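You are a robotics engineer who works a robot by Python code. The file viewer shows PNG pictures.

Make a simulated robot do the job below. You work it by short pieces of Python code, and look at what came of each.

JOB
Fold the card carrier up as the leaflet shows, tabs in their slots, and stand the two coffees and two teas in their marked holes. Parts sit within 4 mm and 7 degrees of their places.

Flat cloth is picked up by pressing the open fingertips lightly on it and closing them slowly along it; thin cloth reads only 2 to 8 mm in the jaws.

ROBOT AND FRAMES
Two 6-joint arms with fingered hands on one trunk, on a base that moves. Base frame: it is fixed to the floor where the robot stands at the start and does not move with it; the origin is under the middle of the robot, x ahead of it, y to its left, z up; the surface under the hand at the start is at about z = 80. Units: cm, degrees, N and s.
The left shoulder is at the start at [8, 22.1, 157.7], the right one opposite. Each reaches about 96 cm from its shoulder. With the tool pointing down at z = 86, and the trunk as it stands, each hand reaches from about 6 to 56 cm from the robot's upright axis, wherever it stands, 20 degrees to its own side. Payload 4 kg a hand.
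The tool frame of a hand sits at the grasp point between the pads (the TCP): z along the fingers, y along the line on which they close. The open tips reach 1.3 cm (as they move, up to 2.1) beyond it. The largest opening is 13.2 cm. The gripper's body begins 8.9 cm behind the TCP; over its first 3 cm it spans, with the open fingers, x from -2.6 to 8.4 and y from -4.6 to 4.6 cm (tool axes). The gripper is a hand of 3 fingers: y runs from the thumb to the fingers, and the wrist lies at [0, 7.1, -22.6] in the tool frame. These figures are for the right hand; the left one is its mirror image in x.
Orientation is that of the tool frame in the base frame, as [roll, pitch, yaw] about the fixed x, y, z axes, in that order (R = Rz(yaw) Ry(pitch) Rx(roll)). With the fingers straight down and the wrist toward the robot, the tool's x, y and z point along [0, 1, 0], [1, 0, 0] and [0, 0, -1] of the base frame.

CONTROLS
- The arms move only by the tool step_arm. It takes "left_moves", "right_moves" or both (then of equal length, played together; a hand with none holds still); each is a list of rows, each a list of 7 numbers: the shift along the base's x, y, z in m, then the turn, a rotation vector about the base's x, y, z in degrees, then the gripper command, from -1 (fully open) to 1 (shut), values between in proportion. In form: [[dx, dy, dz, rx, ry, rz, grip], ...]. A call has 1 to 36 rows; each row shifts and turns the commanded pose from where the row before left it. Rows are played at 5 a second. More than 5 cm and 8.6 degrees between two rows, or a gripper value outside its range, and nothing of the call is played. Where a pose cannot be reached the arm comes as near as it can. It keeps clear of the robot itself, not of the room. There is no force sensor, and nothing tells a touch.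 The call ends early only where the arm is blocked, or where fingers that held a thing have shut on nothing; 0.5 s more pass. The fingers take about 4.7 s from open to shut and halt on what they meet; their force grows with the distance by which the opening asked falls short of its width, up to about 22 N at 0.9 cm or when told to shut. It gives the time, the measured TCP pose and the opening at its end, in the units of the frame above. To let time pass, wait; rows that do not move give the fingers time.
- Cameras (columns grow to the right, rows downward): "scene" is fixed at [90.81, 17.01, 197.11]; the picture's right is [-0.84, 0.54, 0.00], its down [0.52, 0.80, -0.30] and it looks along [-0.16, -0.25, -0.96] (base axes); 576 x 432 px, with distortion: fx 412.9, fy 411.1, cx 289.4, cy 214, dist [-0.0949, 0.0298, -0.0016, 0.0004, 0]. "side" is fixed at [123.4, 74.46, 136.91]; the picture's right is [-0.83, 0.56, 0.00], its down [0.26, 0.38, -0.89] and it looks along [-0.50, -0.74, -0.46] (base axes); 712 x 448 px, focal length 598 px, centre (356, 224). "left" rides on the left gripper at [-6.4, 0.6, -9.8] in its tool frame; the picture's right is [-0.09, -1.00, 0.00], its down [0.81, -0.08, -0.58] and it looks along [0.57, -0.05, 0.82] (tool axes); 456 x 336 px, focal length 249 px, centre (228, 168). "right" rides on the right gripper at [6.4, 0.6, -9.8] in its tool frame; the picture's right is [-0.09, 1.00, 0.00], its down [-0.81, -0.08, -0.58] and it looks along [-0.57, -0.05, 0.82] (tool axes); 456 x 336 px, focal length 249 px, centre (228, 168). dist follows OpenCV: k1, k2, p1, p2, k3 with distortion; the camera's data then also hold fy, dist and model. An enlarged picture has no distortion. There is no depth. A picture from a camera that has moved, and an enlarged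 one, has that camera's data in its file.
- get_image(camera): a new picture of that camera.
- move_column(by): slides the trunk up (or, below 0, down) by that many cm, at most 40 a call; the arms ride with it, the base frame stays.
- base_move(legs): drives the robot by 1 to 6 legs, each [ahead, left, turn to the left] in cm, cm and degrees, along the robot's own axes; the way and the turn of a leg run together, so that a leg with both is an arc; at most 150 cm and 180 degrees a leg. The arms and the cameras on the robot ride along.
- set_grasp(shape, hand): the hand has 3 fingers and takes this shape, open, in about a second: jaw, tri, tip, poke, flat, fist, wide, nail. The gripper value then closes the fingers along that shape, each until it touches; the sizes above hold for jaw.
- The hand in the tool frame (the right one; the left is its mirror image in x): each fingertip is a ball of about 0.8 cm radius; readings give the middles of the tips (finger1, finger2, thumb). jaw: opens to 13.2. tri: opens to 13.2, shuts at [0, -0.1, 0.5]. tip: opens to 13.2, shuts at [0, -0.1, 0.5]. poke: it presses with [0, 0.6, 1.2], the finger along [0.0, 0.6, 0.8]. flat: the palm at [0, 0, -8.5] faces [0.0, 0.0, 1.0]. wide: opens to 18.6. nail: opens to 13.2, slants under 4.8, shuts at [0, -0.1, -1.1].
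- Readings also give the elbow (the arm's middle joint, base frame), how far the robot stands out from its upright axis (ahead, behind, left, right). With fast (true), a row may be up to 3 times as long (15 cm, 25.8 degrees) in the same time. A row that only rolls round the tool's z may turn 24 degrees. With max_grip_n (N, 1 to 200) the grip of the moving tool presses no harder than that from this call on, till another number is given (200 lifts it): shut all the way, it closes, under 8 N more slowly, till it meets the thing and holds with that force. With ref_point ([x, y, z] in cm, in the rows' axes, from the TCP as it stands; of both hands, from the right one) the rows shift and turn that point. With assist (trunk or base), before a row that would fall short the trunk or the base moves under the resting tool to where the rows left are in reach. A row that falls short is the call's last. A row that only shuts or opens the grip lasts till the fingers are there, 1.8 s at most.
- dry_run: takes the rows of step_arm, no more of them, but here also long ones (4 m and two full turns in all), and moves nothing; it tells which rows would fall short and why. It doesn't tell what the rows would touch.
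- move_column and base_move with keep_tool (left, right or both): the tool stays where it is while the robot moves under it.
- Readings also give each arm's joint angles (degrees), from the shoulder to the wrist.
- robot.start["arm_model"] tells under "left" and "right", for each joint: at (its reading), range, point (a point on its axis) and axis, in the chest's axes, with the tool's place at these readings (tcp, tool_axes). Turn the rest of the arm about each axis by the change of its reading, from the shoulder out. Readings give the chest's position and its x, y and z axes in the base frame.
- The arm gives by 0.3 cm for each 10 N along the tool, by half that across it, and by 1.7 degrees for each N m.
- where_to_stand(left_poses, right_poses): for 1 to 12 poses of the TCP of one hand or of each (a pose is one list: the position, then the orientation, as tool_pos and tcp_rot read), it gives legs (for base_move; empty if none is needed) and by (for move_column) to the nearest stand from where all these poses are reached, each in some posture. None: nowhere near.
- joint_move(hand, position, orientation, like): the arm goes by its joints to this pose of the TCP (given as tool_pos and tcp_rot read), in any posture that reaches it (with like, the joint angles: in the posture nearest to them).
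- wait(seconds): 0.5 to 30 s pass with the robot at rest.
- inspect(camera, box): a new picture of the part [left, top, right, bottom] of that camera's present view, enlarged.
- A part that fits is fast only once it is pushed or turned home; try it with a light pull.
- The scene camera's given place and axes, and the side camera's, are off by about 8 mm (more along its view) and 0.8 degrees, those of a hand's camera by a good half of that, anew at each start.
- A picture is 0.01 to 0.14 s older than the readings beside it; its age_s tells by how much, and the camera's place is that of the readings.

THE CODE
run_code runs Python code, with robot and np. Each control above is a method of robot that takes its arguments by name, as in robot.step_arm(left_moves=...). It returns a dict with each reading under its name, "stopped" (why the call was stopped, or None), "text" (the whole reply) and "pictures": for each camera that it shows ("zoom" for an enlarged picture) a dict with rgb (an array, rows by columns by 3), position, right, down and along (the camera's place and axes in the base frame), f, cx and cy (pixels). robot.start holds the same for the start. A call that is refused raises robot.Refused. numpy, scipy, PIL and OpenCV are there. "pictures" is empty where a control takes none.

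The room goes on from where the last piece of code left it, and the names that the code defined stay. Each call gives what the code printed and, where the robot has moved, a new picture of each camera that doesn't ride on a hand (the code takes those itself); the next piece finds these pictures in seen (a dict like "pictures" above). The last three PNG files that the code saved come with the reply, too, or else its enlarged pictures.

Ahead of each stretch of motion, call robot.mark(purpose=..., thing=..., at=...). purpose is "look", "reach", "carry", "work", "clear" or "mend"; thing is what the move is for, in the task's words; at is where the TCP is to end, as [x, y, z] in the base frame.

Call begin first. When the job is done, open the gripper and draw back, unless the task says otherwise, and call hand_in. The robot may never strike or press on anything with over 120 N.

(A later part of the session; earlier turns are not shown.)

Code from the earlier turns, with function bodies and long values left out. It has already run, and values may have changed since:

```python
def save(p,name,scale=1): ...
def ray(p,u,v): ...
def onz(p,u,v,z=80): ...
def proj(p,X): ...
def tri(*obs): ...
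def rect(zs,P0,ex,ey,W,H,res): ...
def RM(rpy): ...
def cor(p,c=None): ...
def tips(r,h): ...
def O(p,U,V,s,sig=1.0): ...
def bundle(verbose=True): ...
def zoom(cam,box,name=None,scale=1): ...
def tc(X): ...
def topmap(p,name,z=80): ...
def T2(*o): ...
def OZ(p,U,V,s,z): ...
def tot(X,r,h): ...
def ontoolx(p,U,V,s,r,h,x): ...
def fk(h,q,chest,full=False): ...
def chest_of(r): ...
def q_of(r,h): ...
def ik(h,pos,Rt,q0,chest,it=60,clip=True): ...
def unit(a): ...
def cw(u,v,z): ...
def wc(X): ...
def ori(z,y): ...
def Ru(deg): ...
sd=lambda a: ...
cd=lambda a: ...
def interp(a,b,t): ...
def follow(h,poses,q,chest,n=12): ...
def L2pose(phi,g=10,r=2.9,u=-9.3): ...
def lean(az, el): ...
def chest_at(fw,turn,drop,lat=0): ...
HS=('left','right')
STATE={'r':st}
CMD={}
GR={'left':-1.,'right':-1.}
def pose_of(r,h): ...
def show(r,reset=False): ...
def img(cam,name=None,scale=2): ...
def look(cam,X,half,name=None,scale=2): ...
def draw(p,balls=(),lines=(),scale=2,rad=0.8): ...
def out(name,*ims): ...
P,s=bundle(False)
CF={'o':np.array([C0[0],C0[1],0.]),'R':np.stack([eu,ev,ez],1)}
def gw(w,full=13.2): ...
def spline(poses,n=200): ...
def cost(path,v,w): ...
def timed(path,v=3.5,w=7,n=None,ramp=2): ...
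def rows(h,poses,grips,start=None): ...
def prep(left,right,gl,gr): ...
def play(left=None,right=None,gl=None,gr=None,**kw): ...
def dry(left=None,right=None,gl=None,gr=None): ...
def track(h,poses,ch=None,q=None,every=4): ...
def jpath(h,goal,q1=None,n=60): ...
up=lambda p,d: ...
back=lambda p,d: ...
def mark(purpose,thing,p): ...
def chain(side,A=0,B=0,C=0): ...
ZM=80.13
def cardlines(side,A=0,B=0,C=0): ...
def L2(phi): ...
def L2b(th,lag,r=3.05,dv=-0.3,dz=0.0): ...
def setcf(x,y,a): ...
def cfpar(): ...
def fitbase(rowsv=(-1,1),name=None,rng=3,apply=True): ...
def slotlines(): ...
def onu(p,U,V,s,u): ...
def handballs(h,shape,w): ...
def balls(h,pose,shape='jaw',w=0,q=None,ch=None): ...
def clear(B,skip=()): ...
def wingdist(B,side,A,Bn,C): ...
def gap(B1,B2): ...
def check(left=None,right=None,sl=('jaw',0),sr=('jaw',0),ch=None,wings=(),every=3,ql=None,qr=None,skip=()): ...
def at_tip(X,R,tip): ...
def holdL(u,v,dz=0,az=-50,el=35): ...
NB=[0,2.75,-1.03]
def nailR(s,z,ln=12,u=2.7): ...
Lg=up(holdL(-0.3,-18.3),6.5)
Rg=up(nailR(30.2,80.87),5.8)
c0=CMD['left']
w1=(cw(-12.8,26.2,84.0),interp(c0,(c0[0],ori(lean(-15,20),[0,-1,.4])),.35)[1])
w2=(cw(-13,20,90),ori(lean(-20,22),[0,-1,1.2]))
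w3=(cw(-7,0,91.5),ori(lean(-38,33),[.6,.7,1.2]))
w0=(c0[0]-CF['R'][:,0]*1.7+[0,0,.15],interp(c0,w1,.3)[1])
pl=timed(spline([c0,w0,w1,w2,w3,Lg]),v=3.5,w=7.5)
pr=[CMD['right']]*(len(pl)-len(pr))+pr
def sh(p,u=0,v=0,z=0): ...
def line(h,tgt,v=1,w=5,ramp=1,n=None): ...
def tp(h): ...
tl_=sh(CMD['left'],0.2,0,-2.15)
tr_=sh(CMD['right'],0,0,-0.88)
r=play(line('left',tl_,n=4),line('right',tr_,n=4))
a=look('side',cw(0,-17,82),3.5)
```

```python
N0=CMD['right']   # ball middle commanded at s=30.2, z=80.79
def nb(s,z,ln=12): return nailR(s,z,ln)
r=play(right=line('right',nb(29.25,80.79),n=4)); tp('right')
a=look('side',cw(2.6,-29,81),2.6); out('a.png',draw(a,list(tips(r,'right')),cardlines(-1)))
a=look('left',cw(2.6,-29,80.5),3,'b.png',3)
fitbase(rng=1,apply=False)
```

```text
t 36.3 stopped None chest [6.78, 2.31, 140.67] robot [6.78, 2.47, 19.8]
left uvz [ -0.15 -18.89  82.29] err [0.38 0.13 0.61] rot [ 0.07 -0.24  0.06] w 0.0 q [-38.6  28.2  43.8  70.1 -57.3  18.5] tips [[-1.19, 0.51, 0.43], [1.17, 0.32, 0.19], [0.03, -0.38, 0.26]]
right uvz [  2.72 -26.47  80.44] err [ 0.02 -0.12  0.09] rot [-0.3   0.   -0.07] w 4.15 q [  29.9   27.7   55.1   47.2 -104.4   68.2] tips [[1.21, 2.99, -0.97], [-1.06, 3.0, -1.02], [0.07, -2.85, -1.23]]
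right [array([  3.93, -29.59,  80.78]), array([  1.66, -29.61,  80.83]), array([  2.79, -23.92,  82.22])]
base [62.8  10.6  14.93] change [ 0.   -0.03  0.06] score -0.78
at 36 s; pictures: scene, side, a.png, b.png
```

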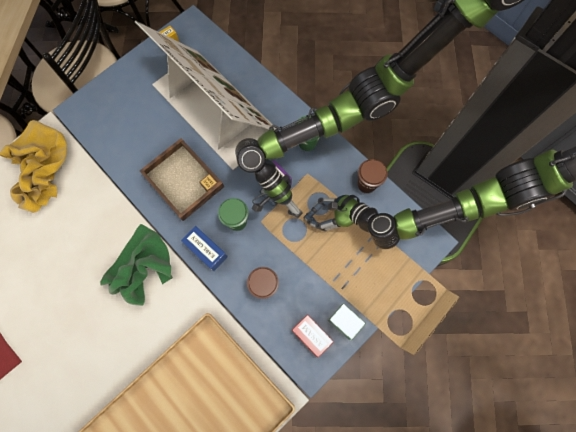

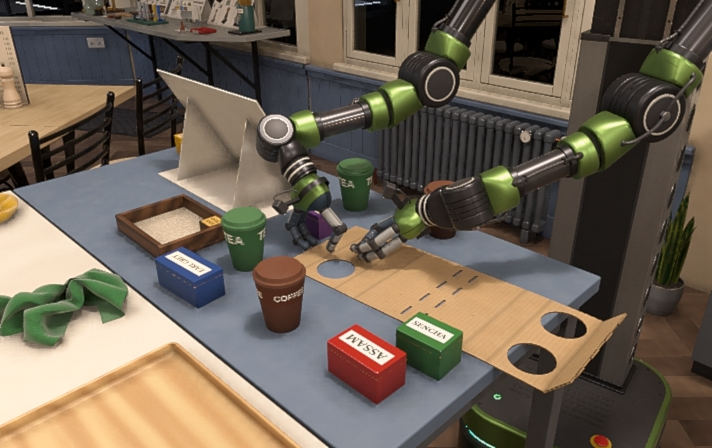

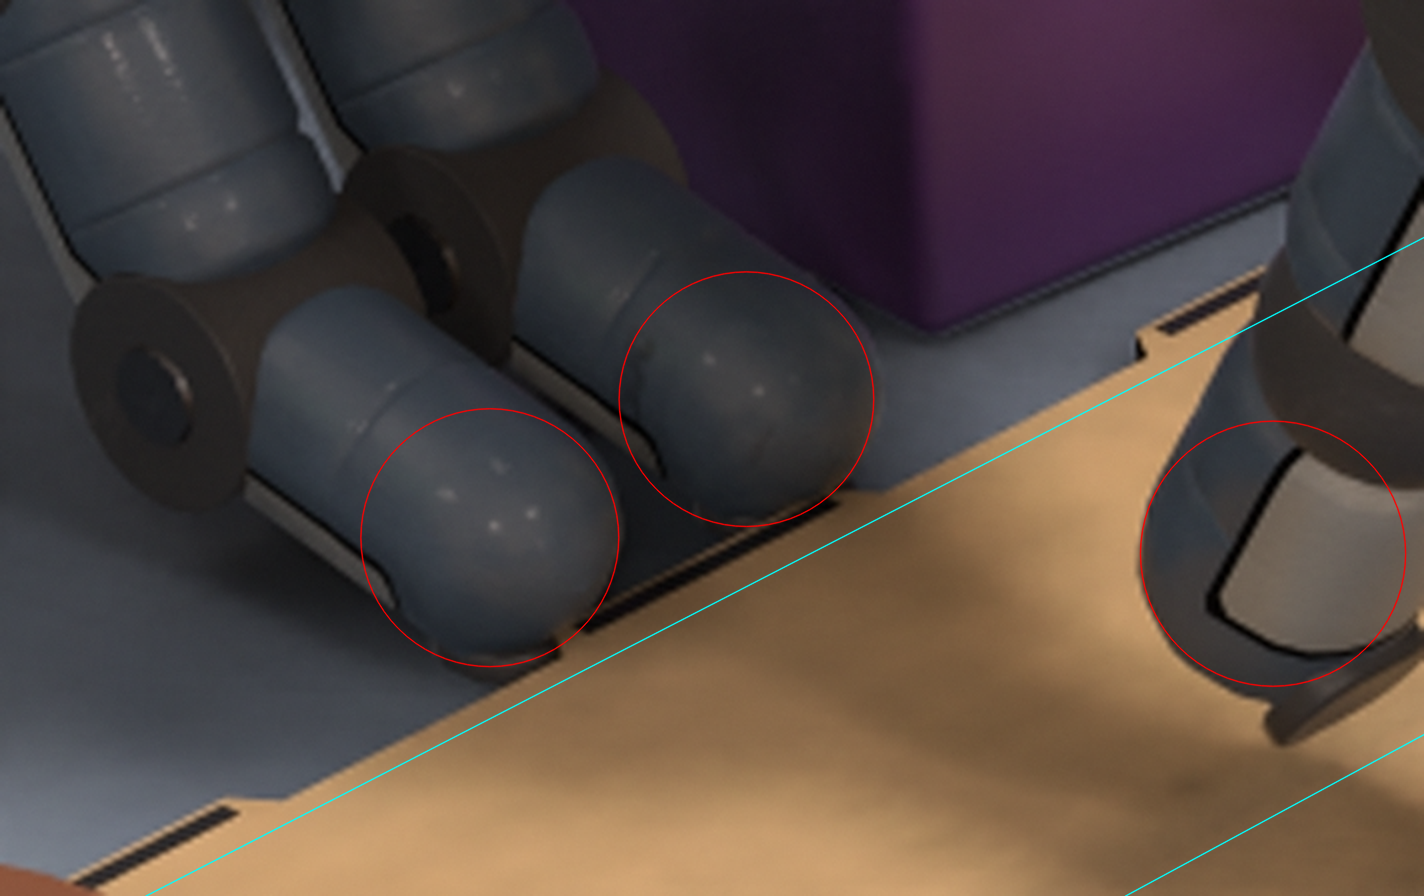

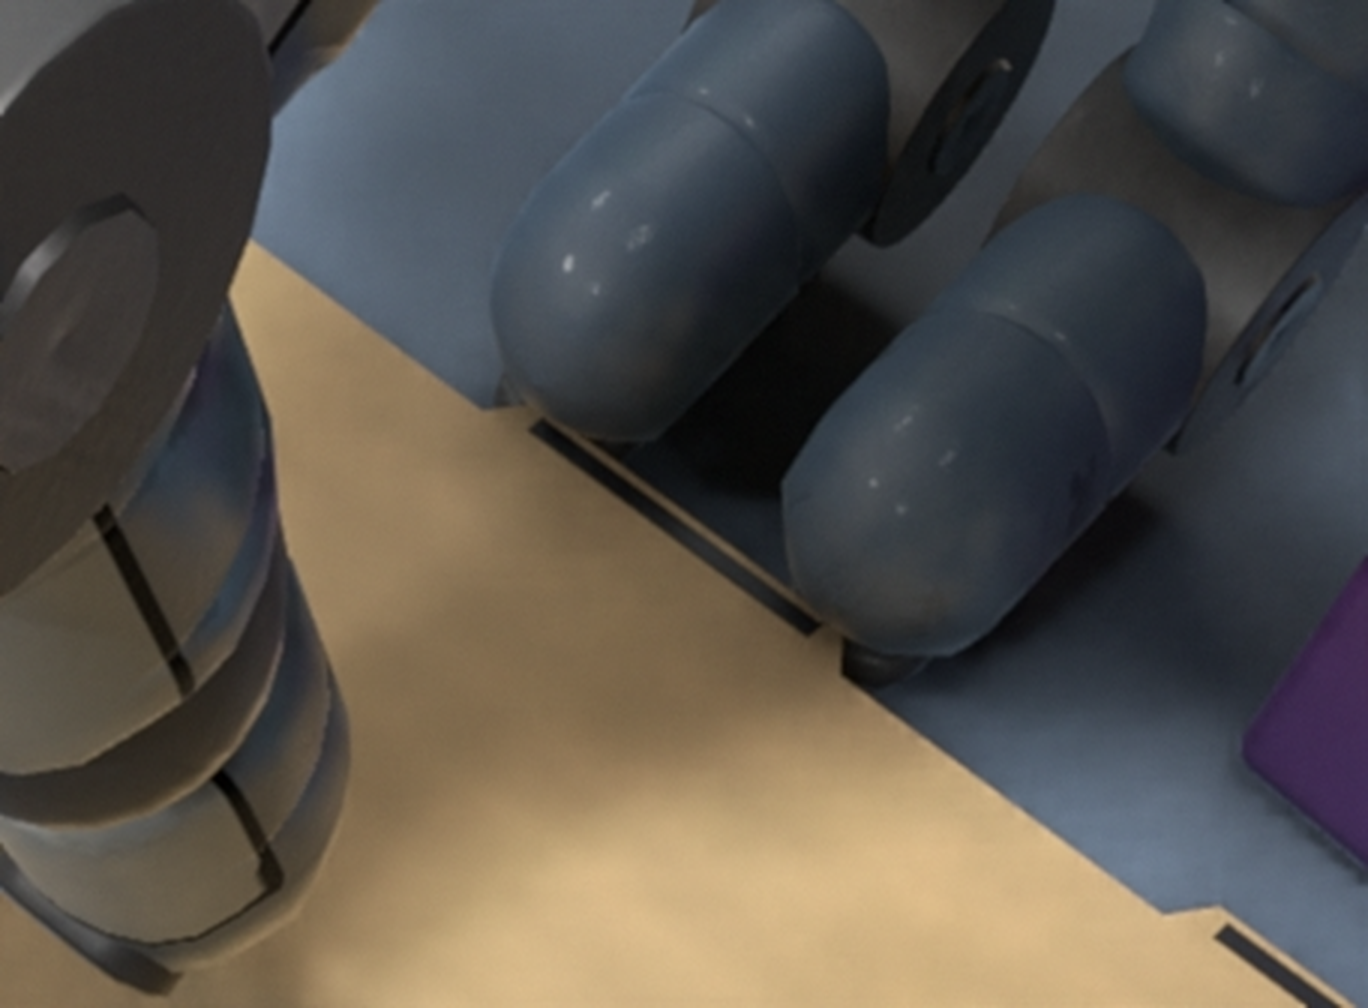

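```python
def nailarc(t,pre=0.55): return nb(24.3+(4.8-pre)*cd(t)+0.5,ZM+0.66+(4.8-pre)*sd(t))
path=[nailarc(0,.45),nailarc(0,.58)]+[nailarc(t,.58) for t in (2,5,9,13,17,20)]
r=play(right=path); tp('right')
a=look('side',cw(4,-27,82),5); out('a.png',draw(a,list(tips(r,'right')),cardlines(-1,0,0,20)))
a=look('left',cw(2.6,-29,82),3,'b.png',3)
fitbase(rng=1,apply=False)
```

```text
t 38.5 stopped None chest [6.75, 2.25, 140.89] robot [6.77, 2.49, 19.9]
left uvz [ -0.06 -18.61  82.35] err [0.48 0.42 0.67] rot [ 0.15 -0.18  0.16] w 0.0 q [-38.6  28.1  44.   69.9 -57.3  18.7] tips [[-1.19, 0.51, 0.43], [1.15, 0.37, 0.26], [0.01, -0.46, 0.25]]
right uvz [  2.65 -25.69  81.71] err [-0.05  0.17 -0.09] rot [-0.2  -0.    0.03] w 3.95 q [  29.3   26.5   59.    48.1 -106.    70.7] tips [[1.25, 2.8, -1.07], [-1.18, 2.69, -1.08], [0.07, -2.85, -1.23]]
right [array([  3.9 , -28.65,  82.18]), array([  1.47, -28.55,  82.22]), array([  2.71, -23.15,  83.5 ])]
base [62.21 10.82 16.42] change [-0.59  0.19  1.55] score -0.75
at 39 s; pictures: scene, side, a.png, b.png
```

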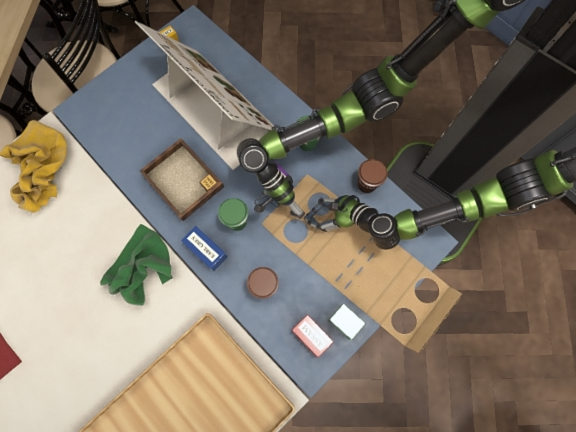

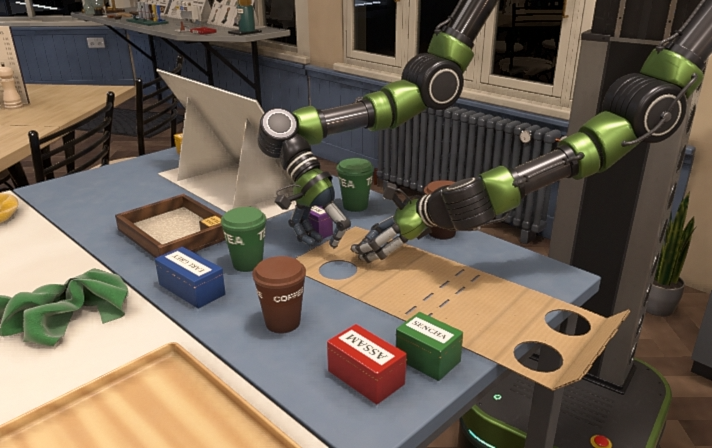

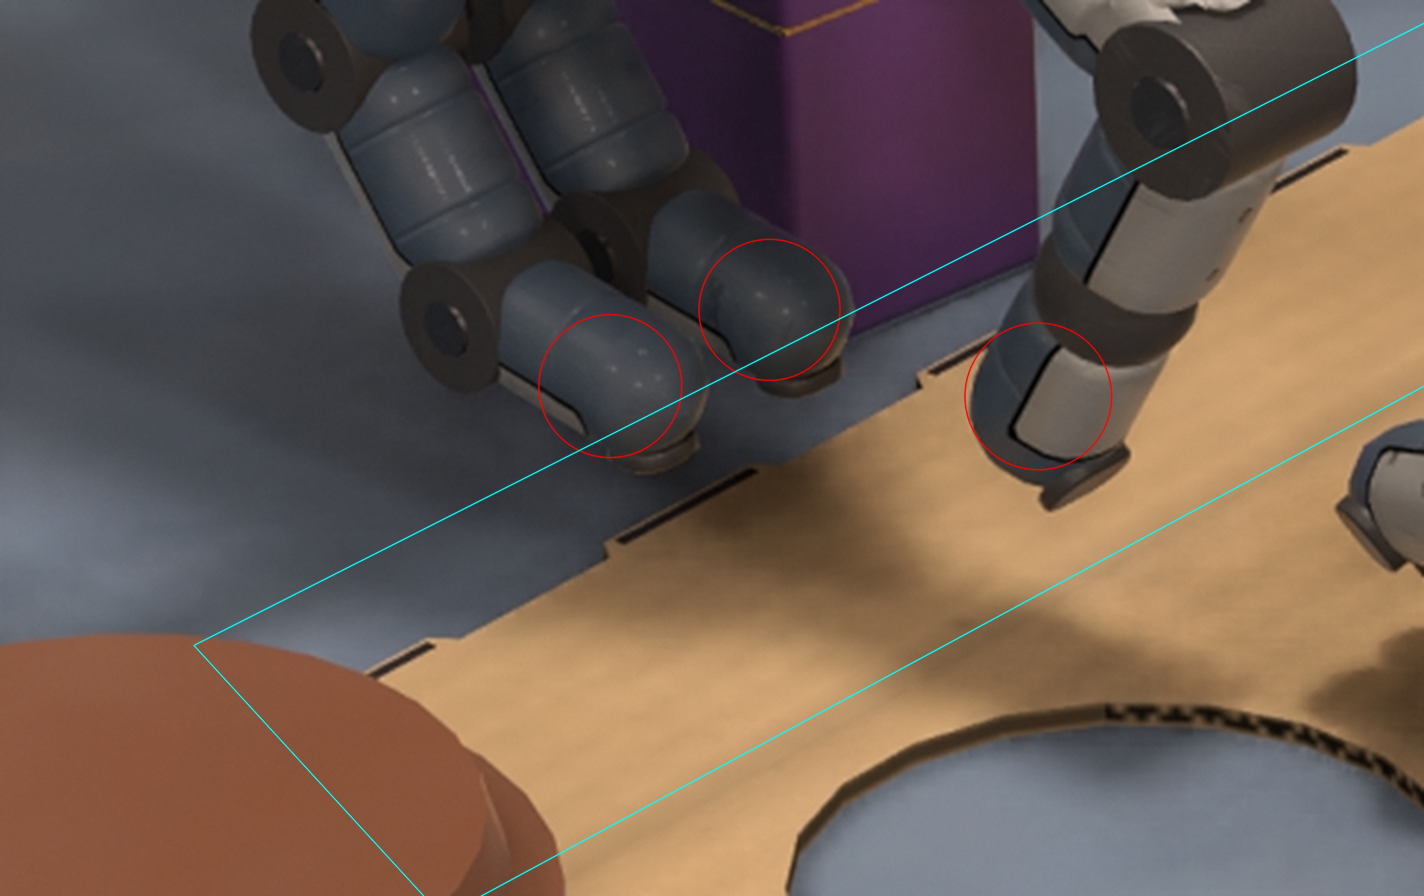

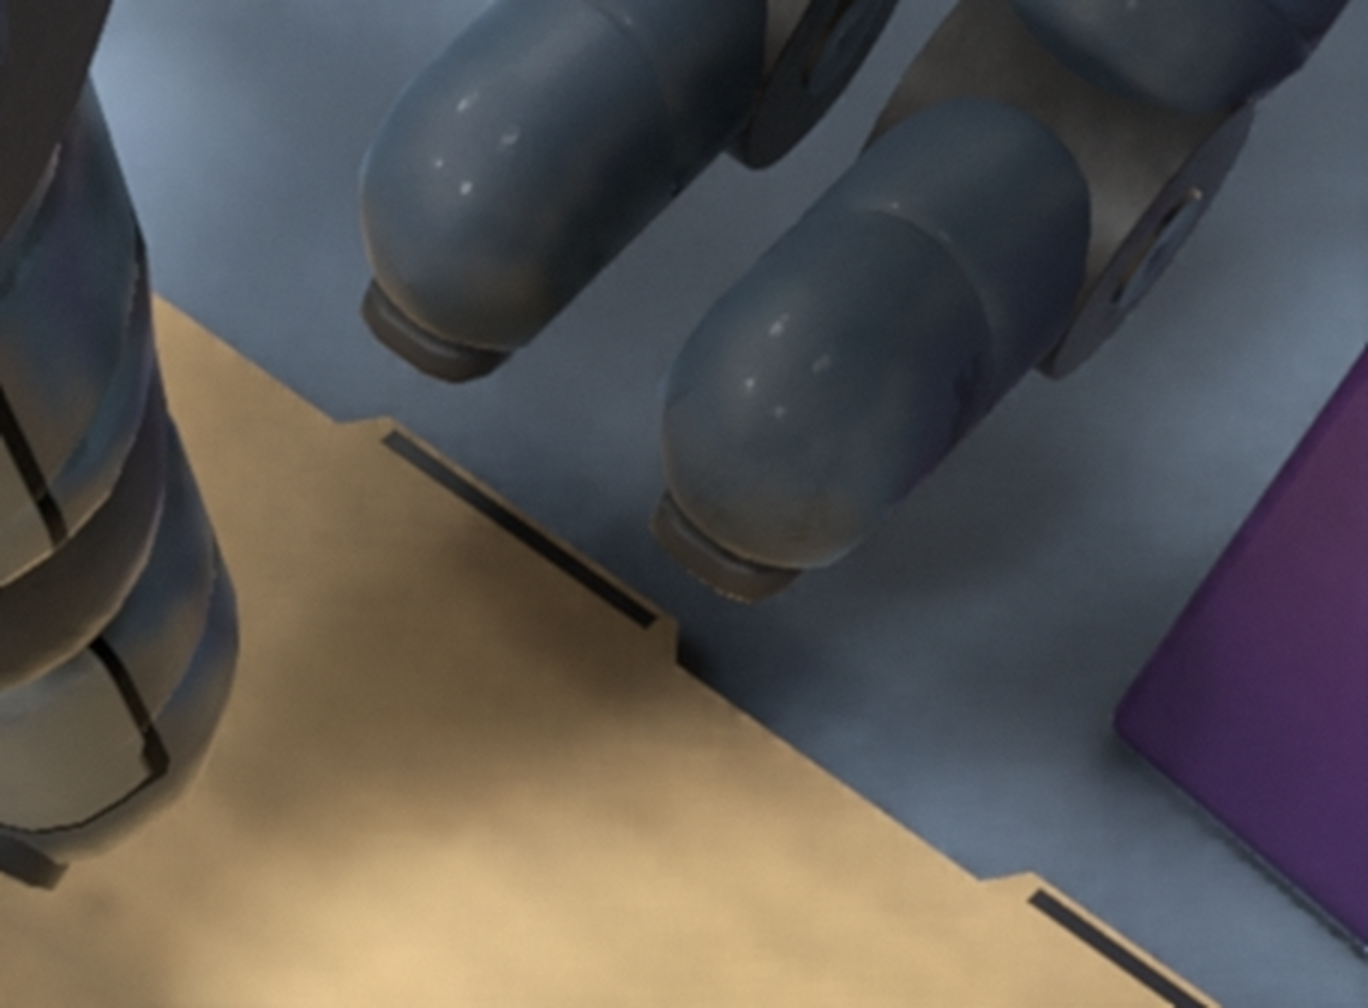

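```python
fitbase(rng=1)
for n,X in [('rose',P['roseb']),('teaF',[85.99,-18.41,90.3])]: print(n,wc(X))
FB=[-1.2,7.4,.48]
def padR(s,z,ln=4,yaw=15,u=1.9): return at_tip(cw(u,-s,z),Ru(ln)@ori([0,0,-1],[-sd(yaw),-cd(yaw),0]),FB)
def padarc(t,pre=.5): return padR(24.3+(4.8-pre)*cd(t)+.7,ZM+.5+(4.8-pre)*sd(t))
seq=[padR(30.2,81.8),padR(30.0,80.4),padarc(0)]+[padarc(t) for t in (30,60,90,110)]
check([CMD['left']],seq,sr=('jaw',13.2),every=1)
for t in (0,30,60,90,110):
    B=balls('right',padarc(t,0),'jaw',13.2); d=wingdist(B,-1,0,0,t); print(t,d[[12,13,14,15,0,24]],d.min())
```

```text
base [62.22 10.82 16.45] change [-0.58  0.19  1.58] score -0.75
rose [ -1.16 -30.75  80.06]
teaF [ 14.52 -34.76  90.3 ]
0 l [ -0.6 -19.4  81.7] q[-39  30  39  72 -56  15] e0.0 cofN 4.7 low 79.6 | r [  5.  -23.4  82.8] q[ 23  24  66  44 -94  88] e0.0 rose 2.1 low 81.0 |  gap 3.5
1 l [ -0.6 -19.4  81.7] q[-39  30  39  72 -56  15] e0.0 cofN 4.7 low 79.6 | r [  5.  -23.2  81.4] q[ 23  24  63  44 -92  86] e0.0 rose 2.2 low 79.6 |  gap 3.3
2 l [ -0.6 -19.4  81.7] q[-39  30  39  72 -56  15] e0.0 cofN 4.7 low 79.6 | r [  5.  -22.5  81.6] q[ 22  24  65  44 -92  87] e0.0 rose 2.4 low 79.8 |  gap 3.3
3 l [ -0.6 -19.4  81.7] q[-39  30  39  72 -56  15] e0.0 cofN 4.7 low 79.6 | r [  5.  -21.9  83.7] q[ 21  23  69  44 -95  90] e0.0 rose 2.7 low 81.9 |  gap 3.5
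4 l [ -0.6 -19.4  81.7] q[-39  30  39  72 -56  15] e0.0 cofN 4.7 low 79.6 | r [  5.  -20.4  85.3] q[ 20  22  73  44 -96  94] e0.0 rose 3.8 low 83.5 |  gap 3.9
5 l [ -0.6 -19.4  81.7] q[-39  30  39  72 -56  15] e0.0 cofN 4.7 low 79.6 | r [  5.  -18.2  85.9] q[ 17  21  76  44 -95  96] e0.0 rose 5.6 low 84.1 |  gap 3.7
6 l [ -0.6 -19.4  81.7] q[-39  30  39  72 -56  15] e0.0 cofN 4.7 low 79.6 | r [  5.  -16.7  85.6] q[ 16  21  76  44 -94  97] e0.0 rose 6.9 low 83.8 |  gap 3.0
max dq 5
0 [-0.07  0.46  1.11  1.79  0.47  0.6 ] -0.06976747329574084
30 [-0.07  0.46  1.11  1.79  0.47  3.  ] -0.06976747329573141
60 [-0.07  0.46  1.11  1.79  0.47  4.76] -0.06976747329573141
90 [-0.07  0.46  1.11  1.79  0.47  5.4 ] -0.06976747329573951
110 [-0.07  0.46  1.11  1.79  0.47  5.25] -0.06976747329573829
at 39 s; pictures: 119_zoom.png
```

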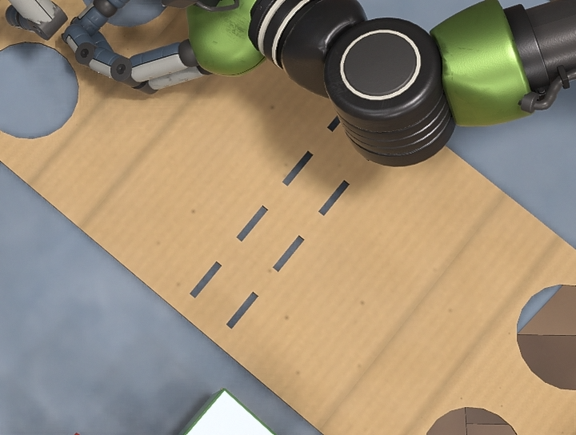

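```python
mark('mend','card carrier, right end flap',padR(29.95,80.5))
r=play(right=line('right',padR(30.0,82.0),v=1.5,w=6))
r=robot.set_grasp(shape='jaw',hand='right'); GR['right']=-1.; show(r); tp('right')
a=look('side',cw(2.6,-29,81.5),2.6); out('a.png',draw(a,list(tips(r,'right')),cardlines(-1)))
b=look('left',cw(2.6,-29,81.5),3); out('b.png',draw(b,list(tips(r,'right')),cardlines(-1),3))
```

```text
t 40.0 stopped None chest [6.74, 2.27, 140.89] robot [6.77, 2.47, 19.8]
left uvz [ -0.08 -18.96  82.35] err [0.47 0.39 0.67] rot [ 0.14 -0.18  0.16] w 0.0 q [-38.6  28.1  44.   69.9 -57.3  18.8] tips [[-1.19, 0.51, 0.43], [1.15, 0.37, 0.26], [-0.02, -0.43, 0.27]]
right uvz [  4.9  -23.22  82.99] err [-0.08 -0.    0.03] rot [0.05 0.05 0.11] w 4.0 q [ 22.9  23.1  68.7  43.9 -95.4  88.5] tips [[1.17, 2.86, -1.08], [-1.28, 2.85, -1.11], [0.07, -2.85, -1.23]]
t 40.9 stopped None chest [6.74, 2.28, 140.89] robot [6.77, 2.47, 19.8]
left uvz [ -0.08 -18.96  82.35] err [0.47 0.39 0.67] rot [ 0.14 -0.18  0.16] w 0.0 q [-38.6  28.1  44.   69.9 -57.3  18.8] tips [[-1.19, 0.51, 0.43], [1.15, 0.37, 0.26], [-0.02, -0.43, 0.27]]
right uvz [  4.91 -23.23  82.99] err [-0.07 -0.02  0.03] rot [0.05 0.05 0.11] w 12.94 q [ 23.   23.1  68.7  43.9 -95.4  88.4] tips [[1.15, 7.15, 0.53], [-1.23, 7.1, 0.64], [0.04, -7.35, 0.41]]
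right [array([  4.18, -30.38,  81.95]), array([  1.89, -29.71,  81.89]), array([  6.83, -16.12,  83.08])]
at 41 s; pictures: scene, side, a.png, b.png
```

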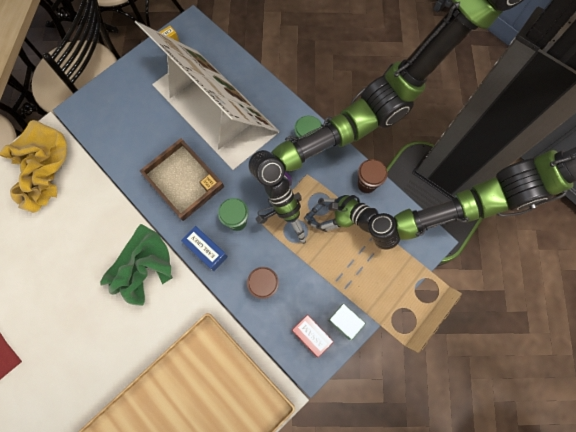

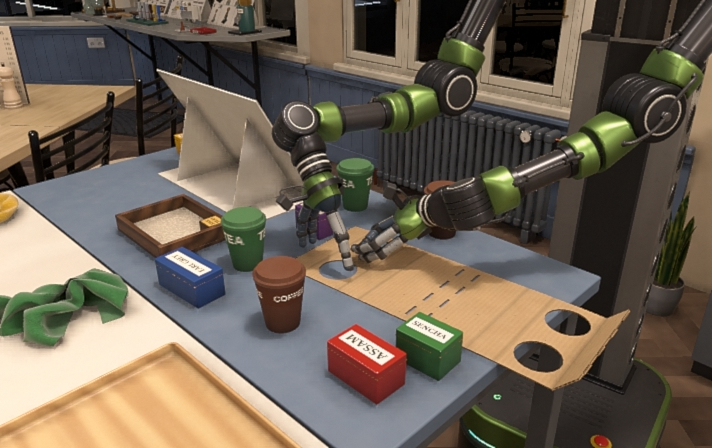

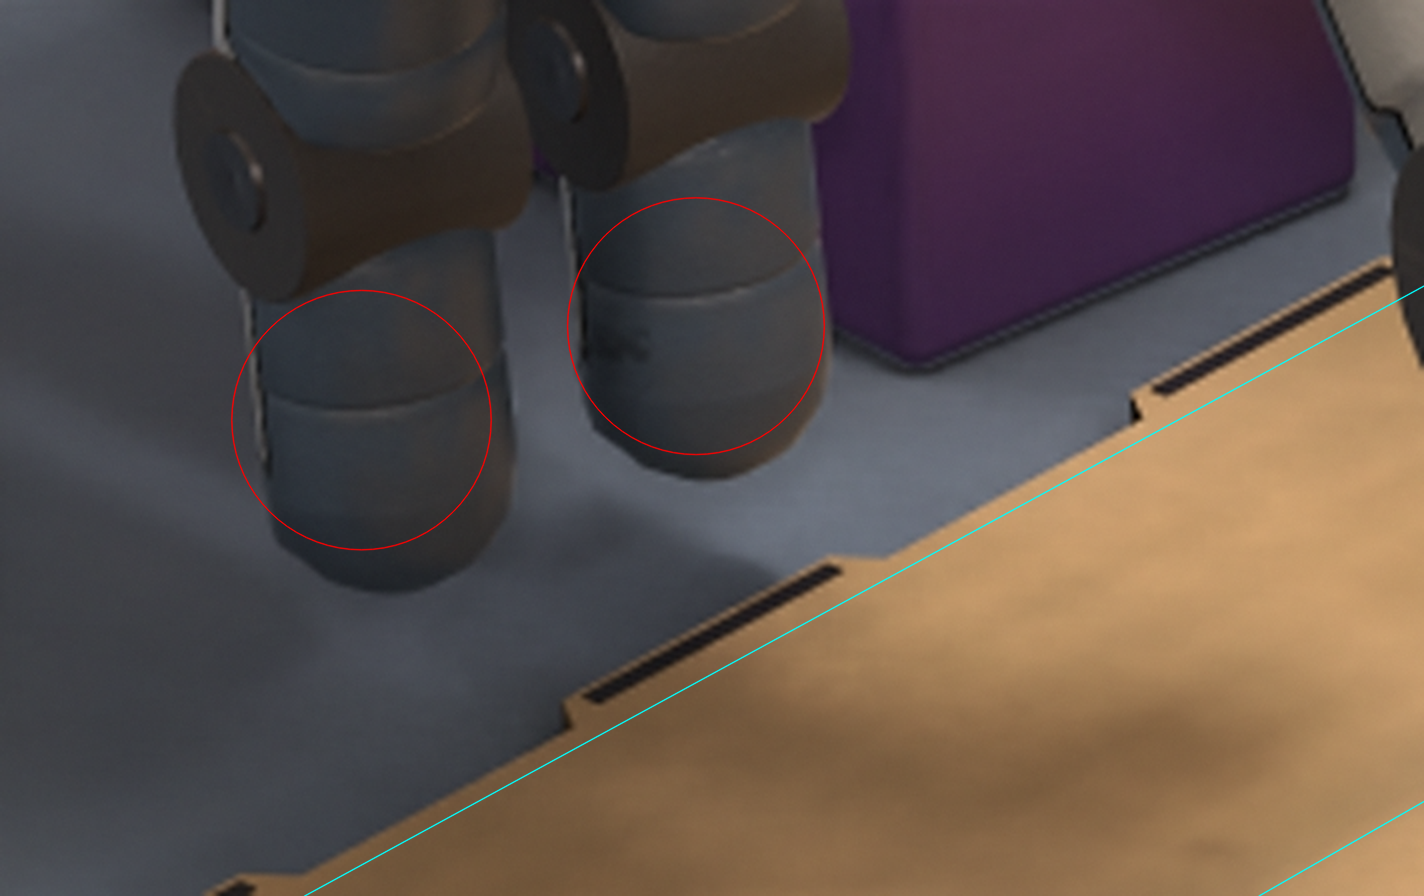

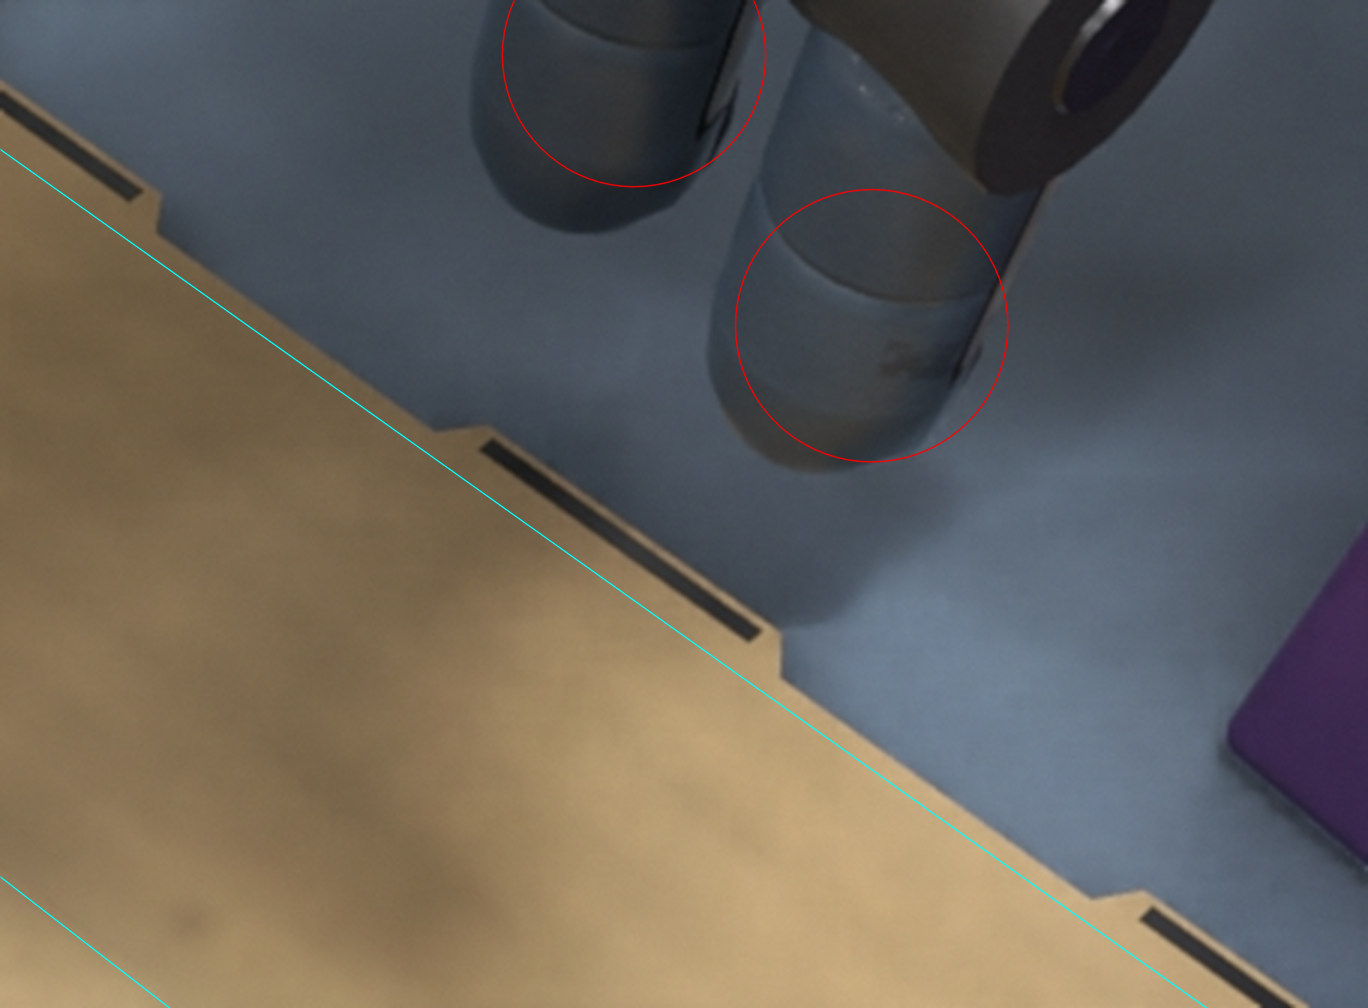

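```python
mark('work','card carrier, right end flap',padarc(100))
path=[padR(30.02,81.6),padR(30.0,81.0),padR(29.95,80.55),padR(29.8,80.35),padR(29.55,80.35),padR(29.3,80.4)]
r=play(right=path); tp('right')
a=look('side',cw(2.6,-29,81.5),2.6); out('a.png',draw(a,list(tips(r,'right')),cardlines(-1)))
b=look('left',cw(2.6,-29,81.5),3); out('b.png',draw(b,list(tips(r,'right')),cardlines(-1),3))
fitbase(rng=1,apply=False)
```

```text
t 42.8 stopped None chest [6.77, 2.37, 140.72] robot [6.77, 2.47, 19.8]
left uvz [ -0.1  -18.97  82.36] err [0.45 0.38 0.68] rot [ 0.14 -0.18  0.16] w 0.0 q [-38.6  28.2  43.9  69.9 -57.3  18.7] tips [[-1.19, 0.51, 0.43], [1.15, 0.37, 0.26], [-0.02, -0.43, 0.27]]
right uvz [  4.98 -22.54  81.63] err [ 0.01 -0.03  0.27] rot [-0.68  0.04  0.12] w 13.2 q [ 22.   22.9  66.7  43.1 -93.   87.5] tips [[1.2, 7.73, 0.42], [-1.18, 7.63, 0.37], [0.02, -7.46, 0.41]]
right [array([  4.16, -30.28,  80.76]), array([  1.88, -29.58,  80.85]), array([  6.92, -15.33,  81.64])]
base [62.22 10.82 16.43] change [-0.   -0.   -0.02] score -0.75
at 43 s; pictures: scene, side, a.png, b.png
```

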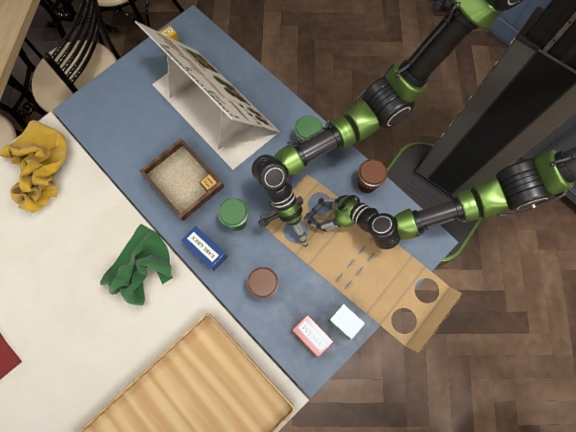

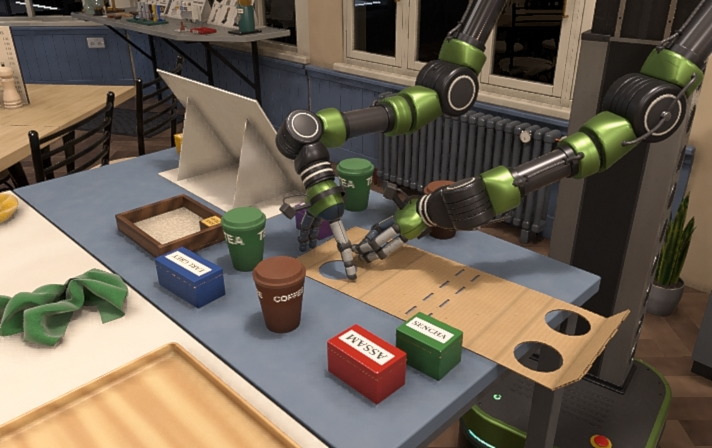

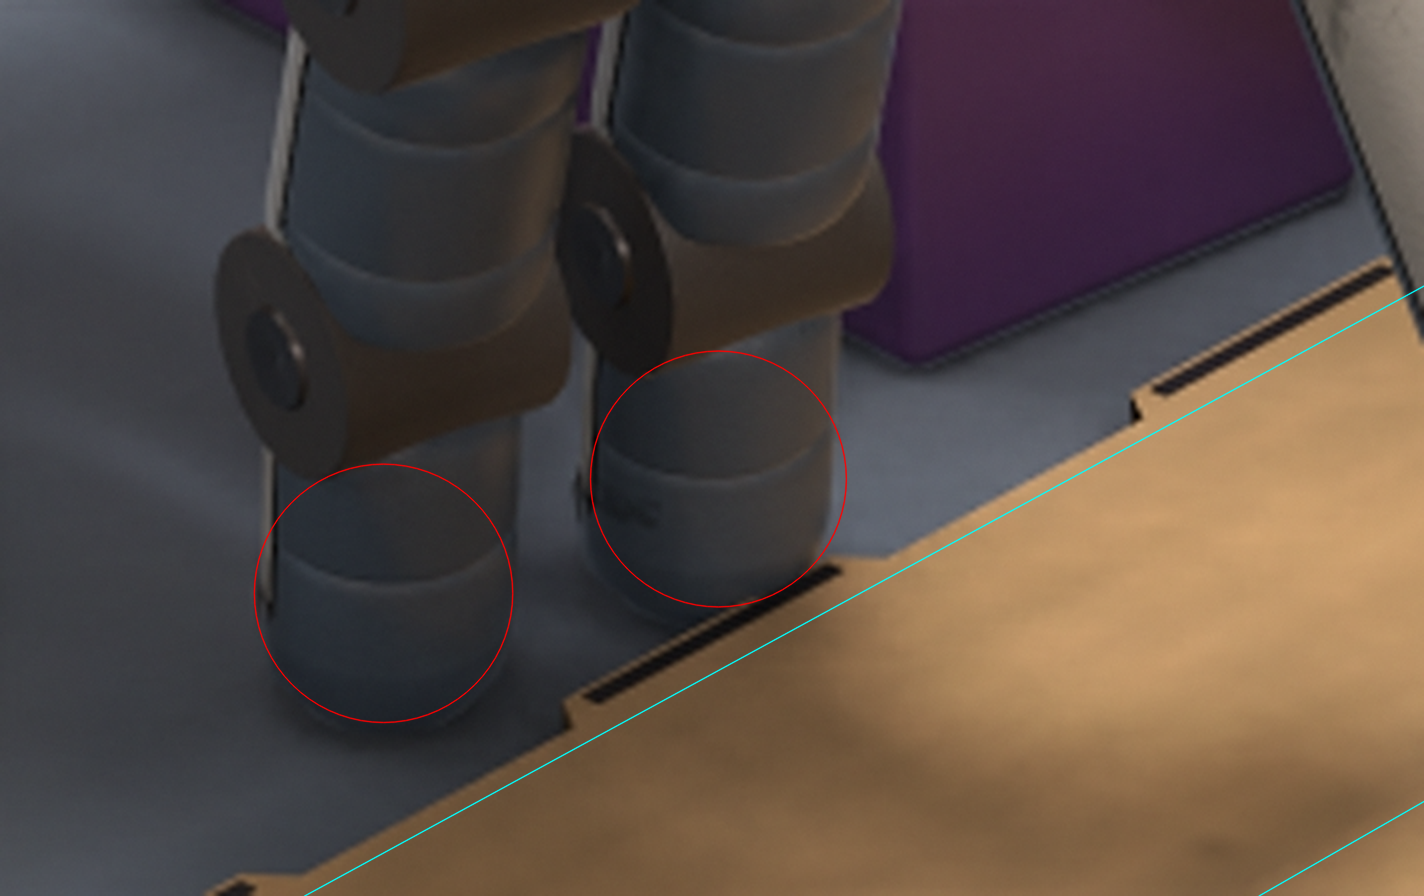

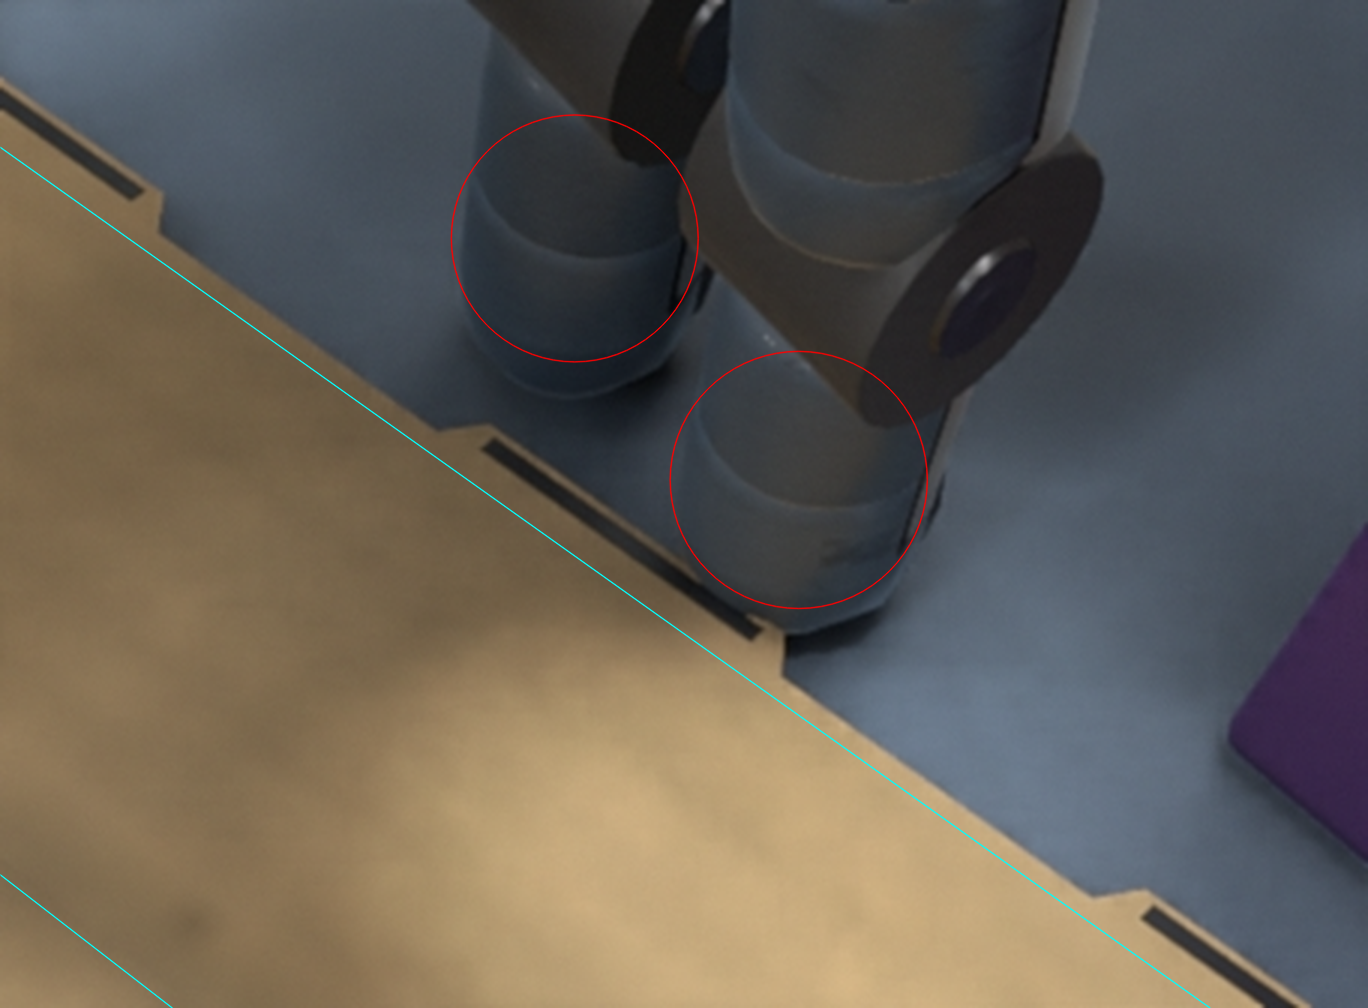

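```python
path=[padR(29.22,80.5)]+[padarc(t,.6) for t in (2,7,13,19,24,28)]
r=play(right=path); tp('right')
a=look('side',cw(4,-27,82),5); out('a.png',draw(a,list(tips(r,'right')),cardlines(-1,0,0,25)))
b=look('left',cw(2.6,-28,82.5),3); out('b.png',draw(b,list(tips(r,'right')),(),3))
fitbase(rng=1,apply=False)
```

```text
t 44.7 stopped None chest [6.8, 2.5, 140.65] robot [6.77, 2.48, 19.8]
left uvz [ -0.08 -18.95  82.35] err [0.47 0.4  0.67] rot [ 0.14 -0.18  0.16] w 0.0 q [-38.6  28.1  44.   69.9 -57.3  18.7] tips [[-1.19, 0.51, 0.43], [1.15, 0.37, 0.26], [-0.02, -0.43, 0.27]]
right uvz [  4.99 -21.77  83.64] err [0.02 0.15 0.08] rot [0.17 0.13 0.21] w 13.17 q [ 21.5  22.3  71.1  44.1 -95.5  90.5] tips [[1.2, 7.35, 0.47], [-1.18, 7.47, 0.5], [0.02, -7.46, 0.41]]
right [array([  4.27, -29.13,  82.63]), array([  1.94, -28.64,  82.65]), array([  6.92, -14.56,  83.75])]
base [62.21 10.82 16.4 ] change [-0.   -0.   -0.05] score -0.75
at 45 s; pictures: scene, side, a.png, b.png
```

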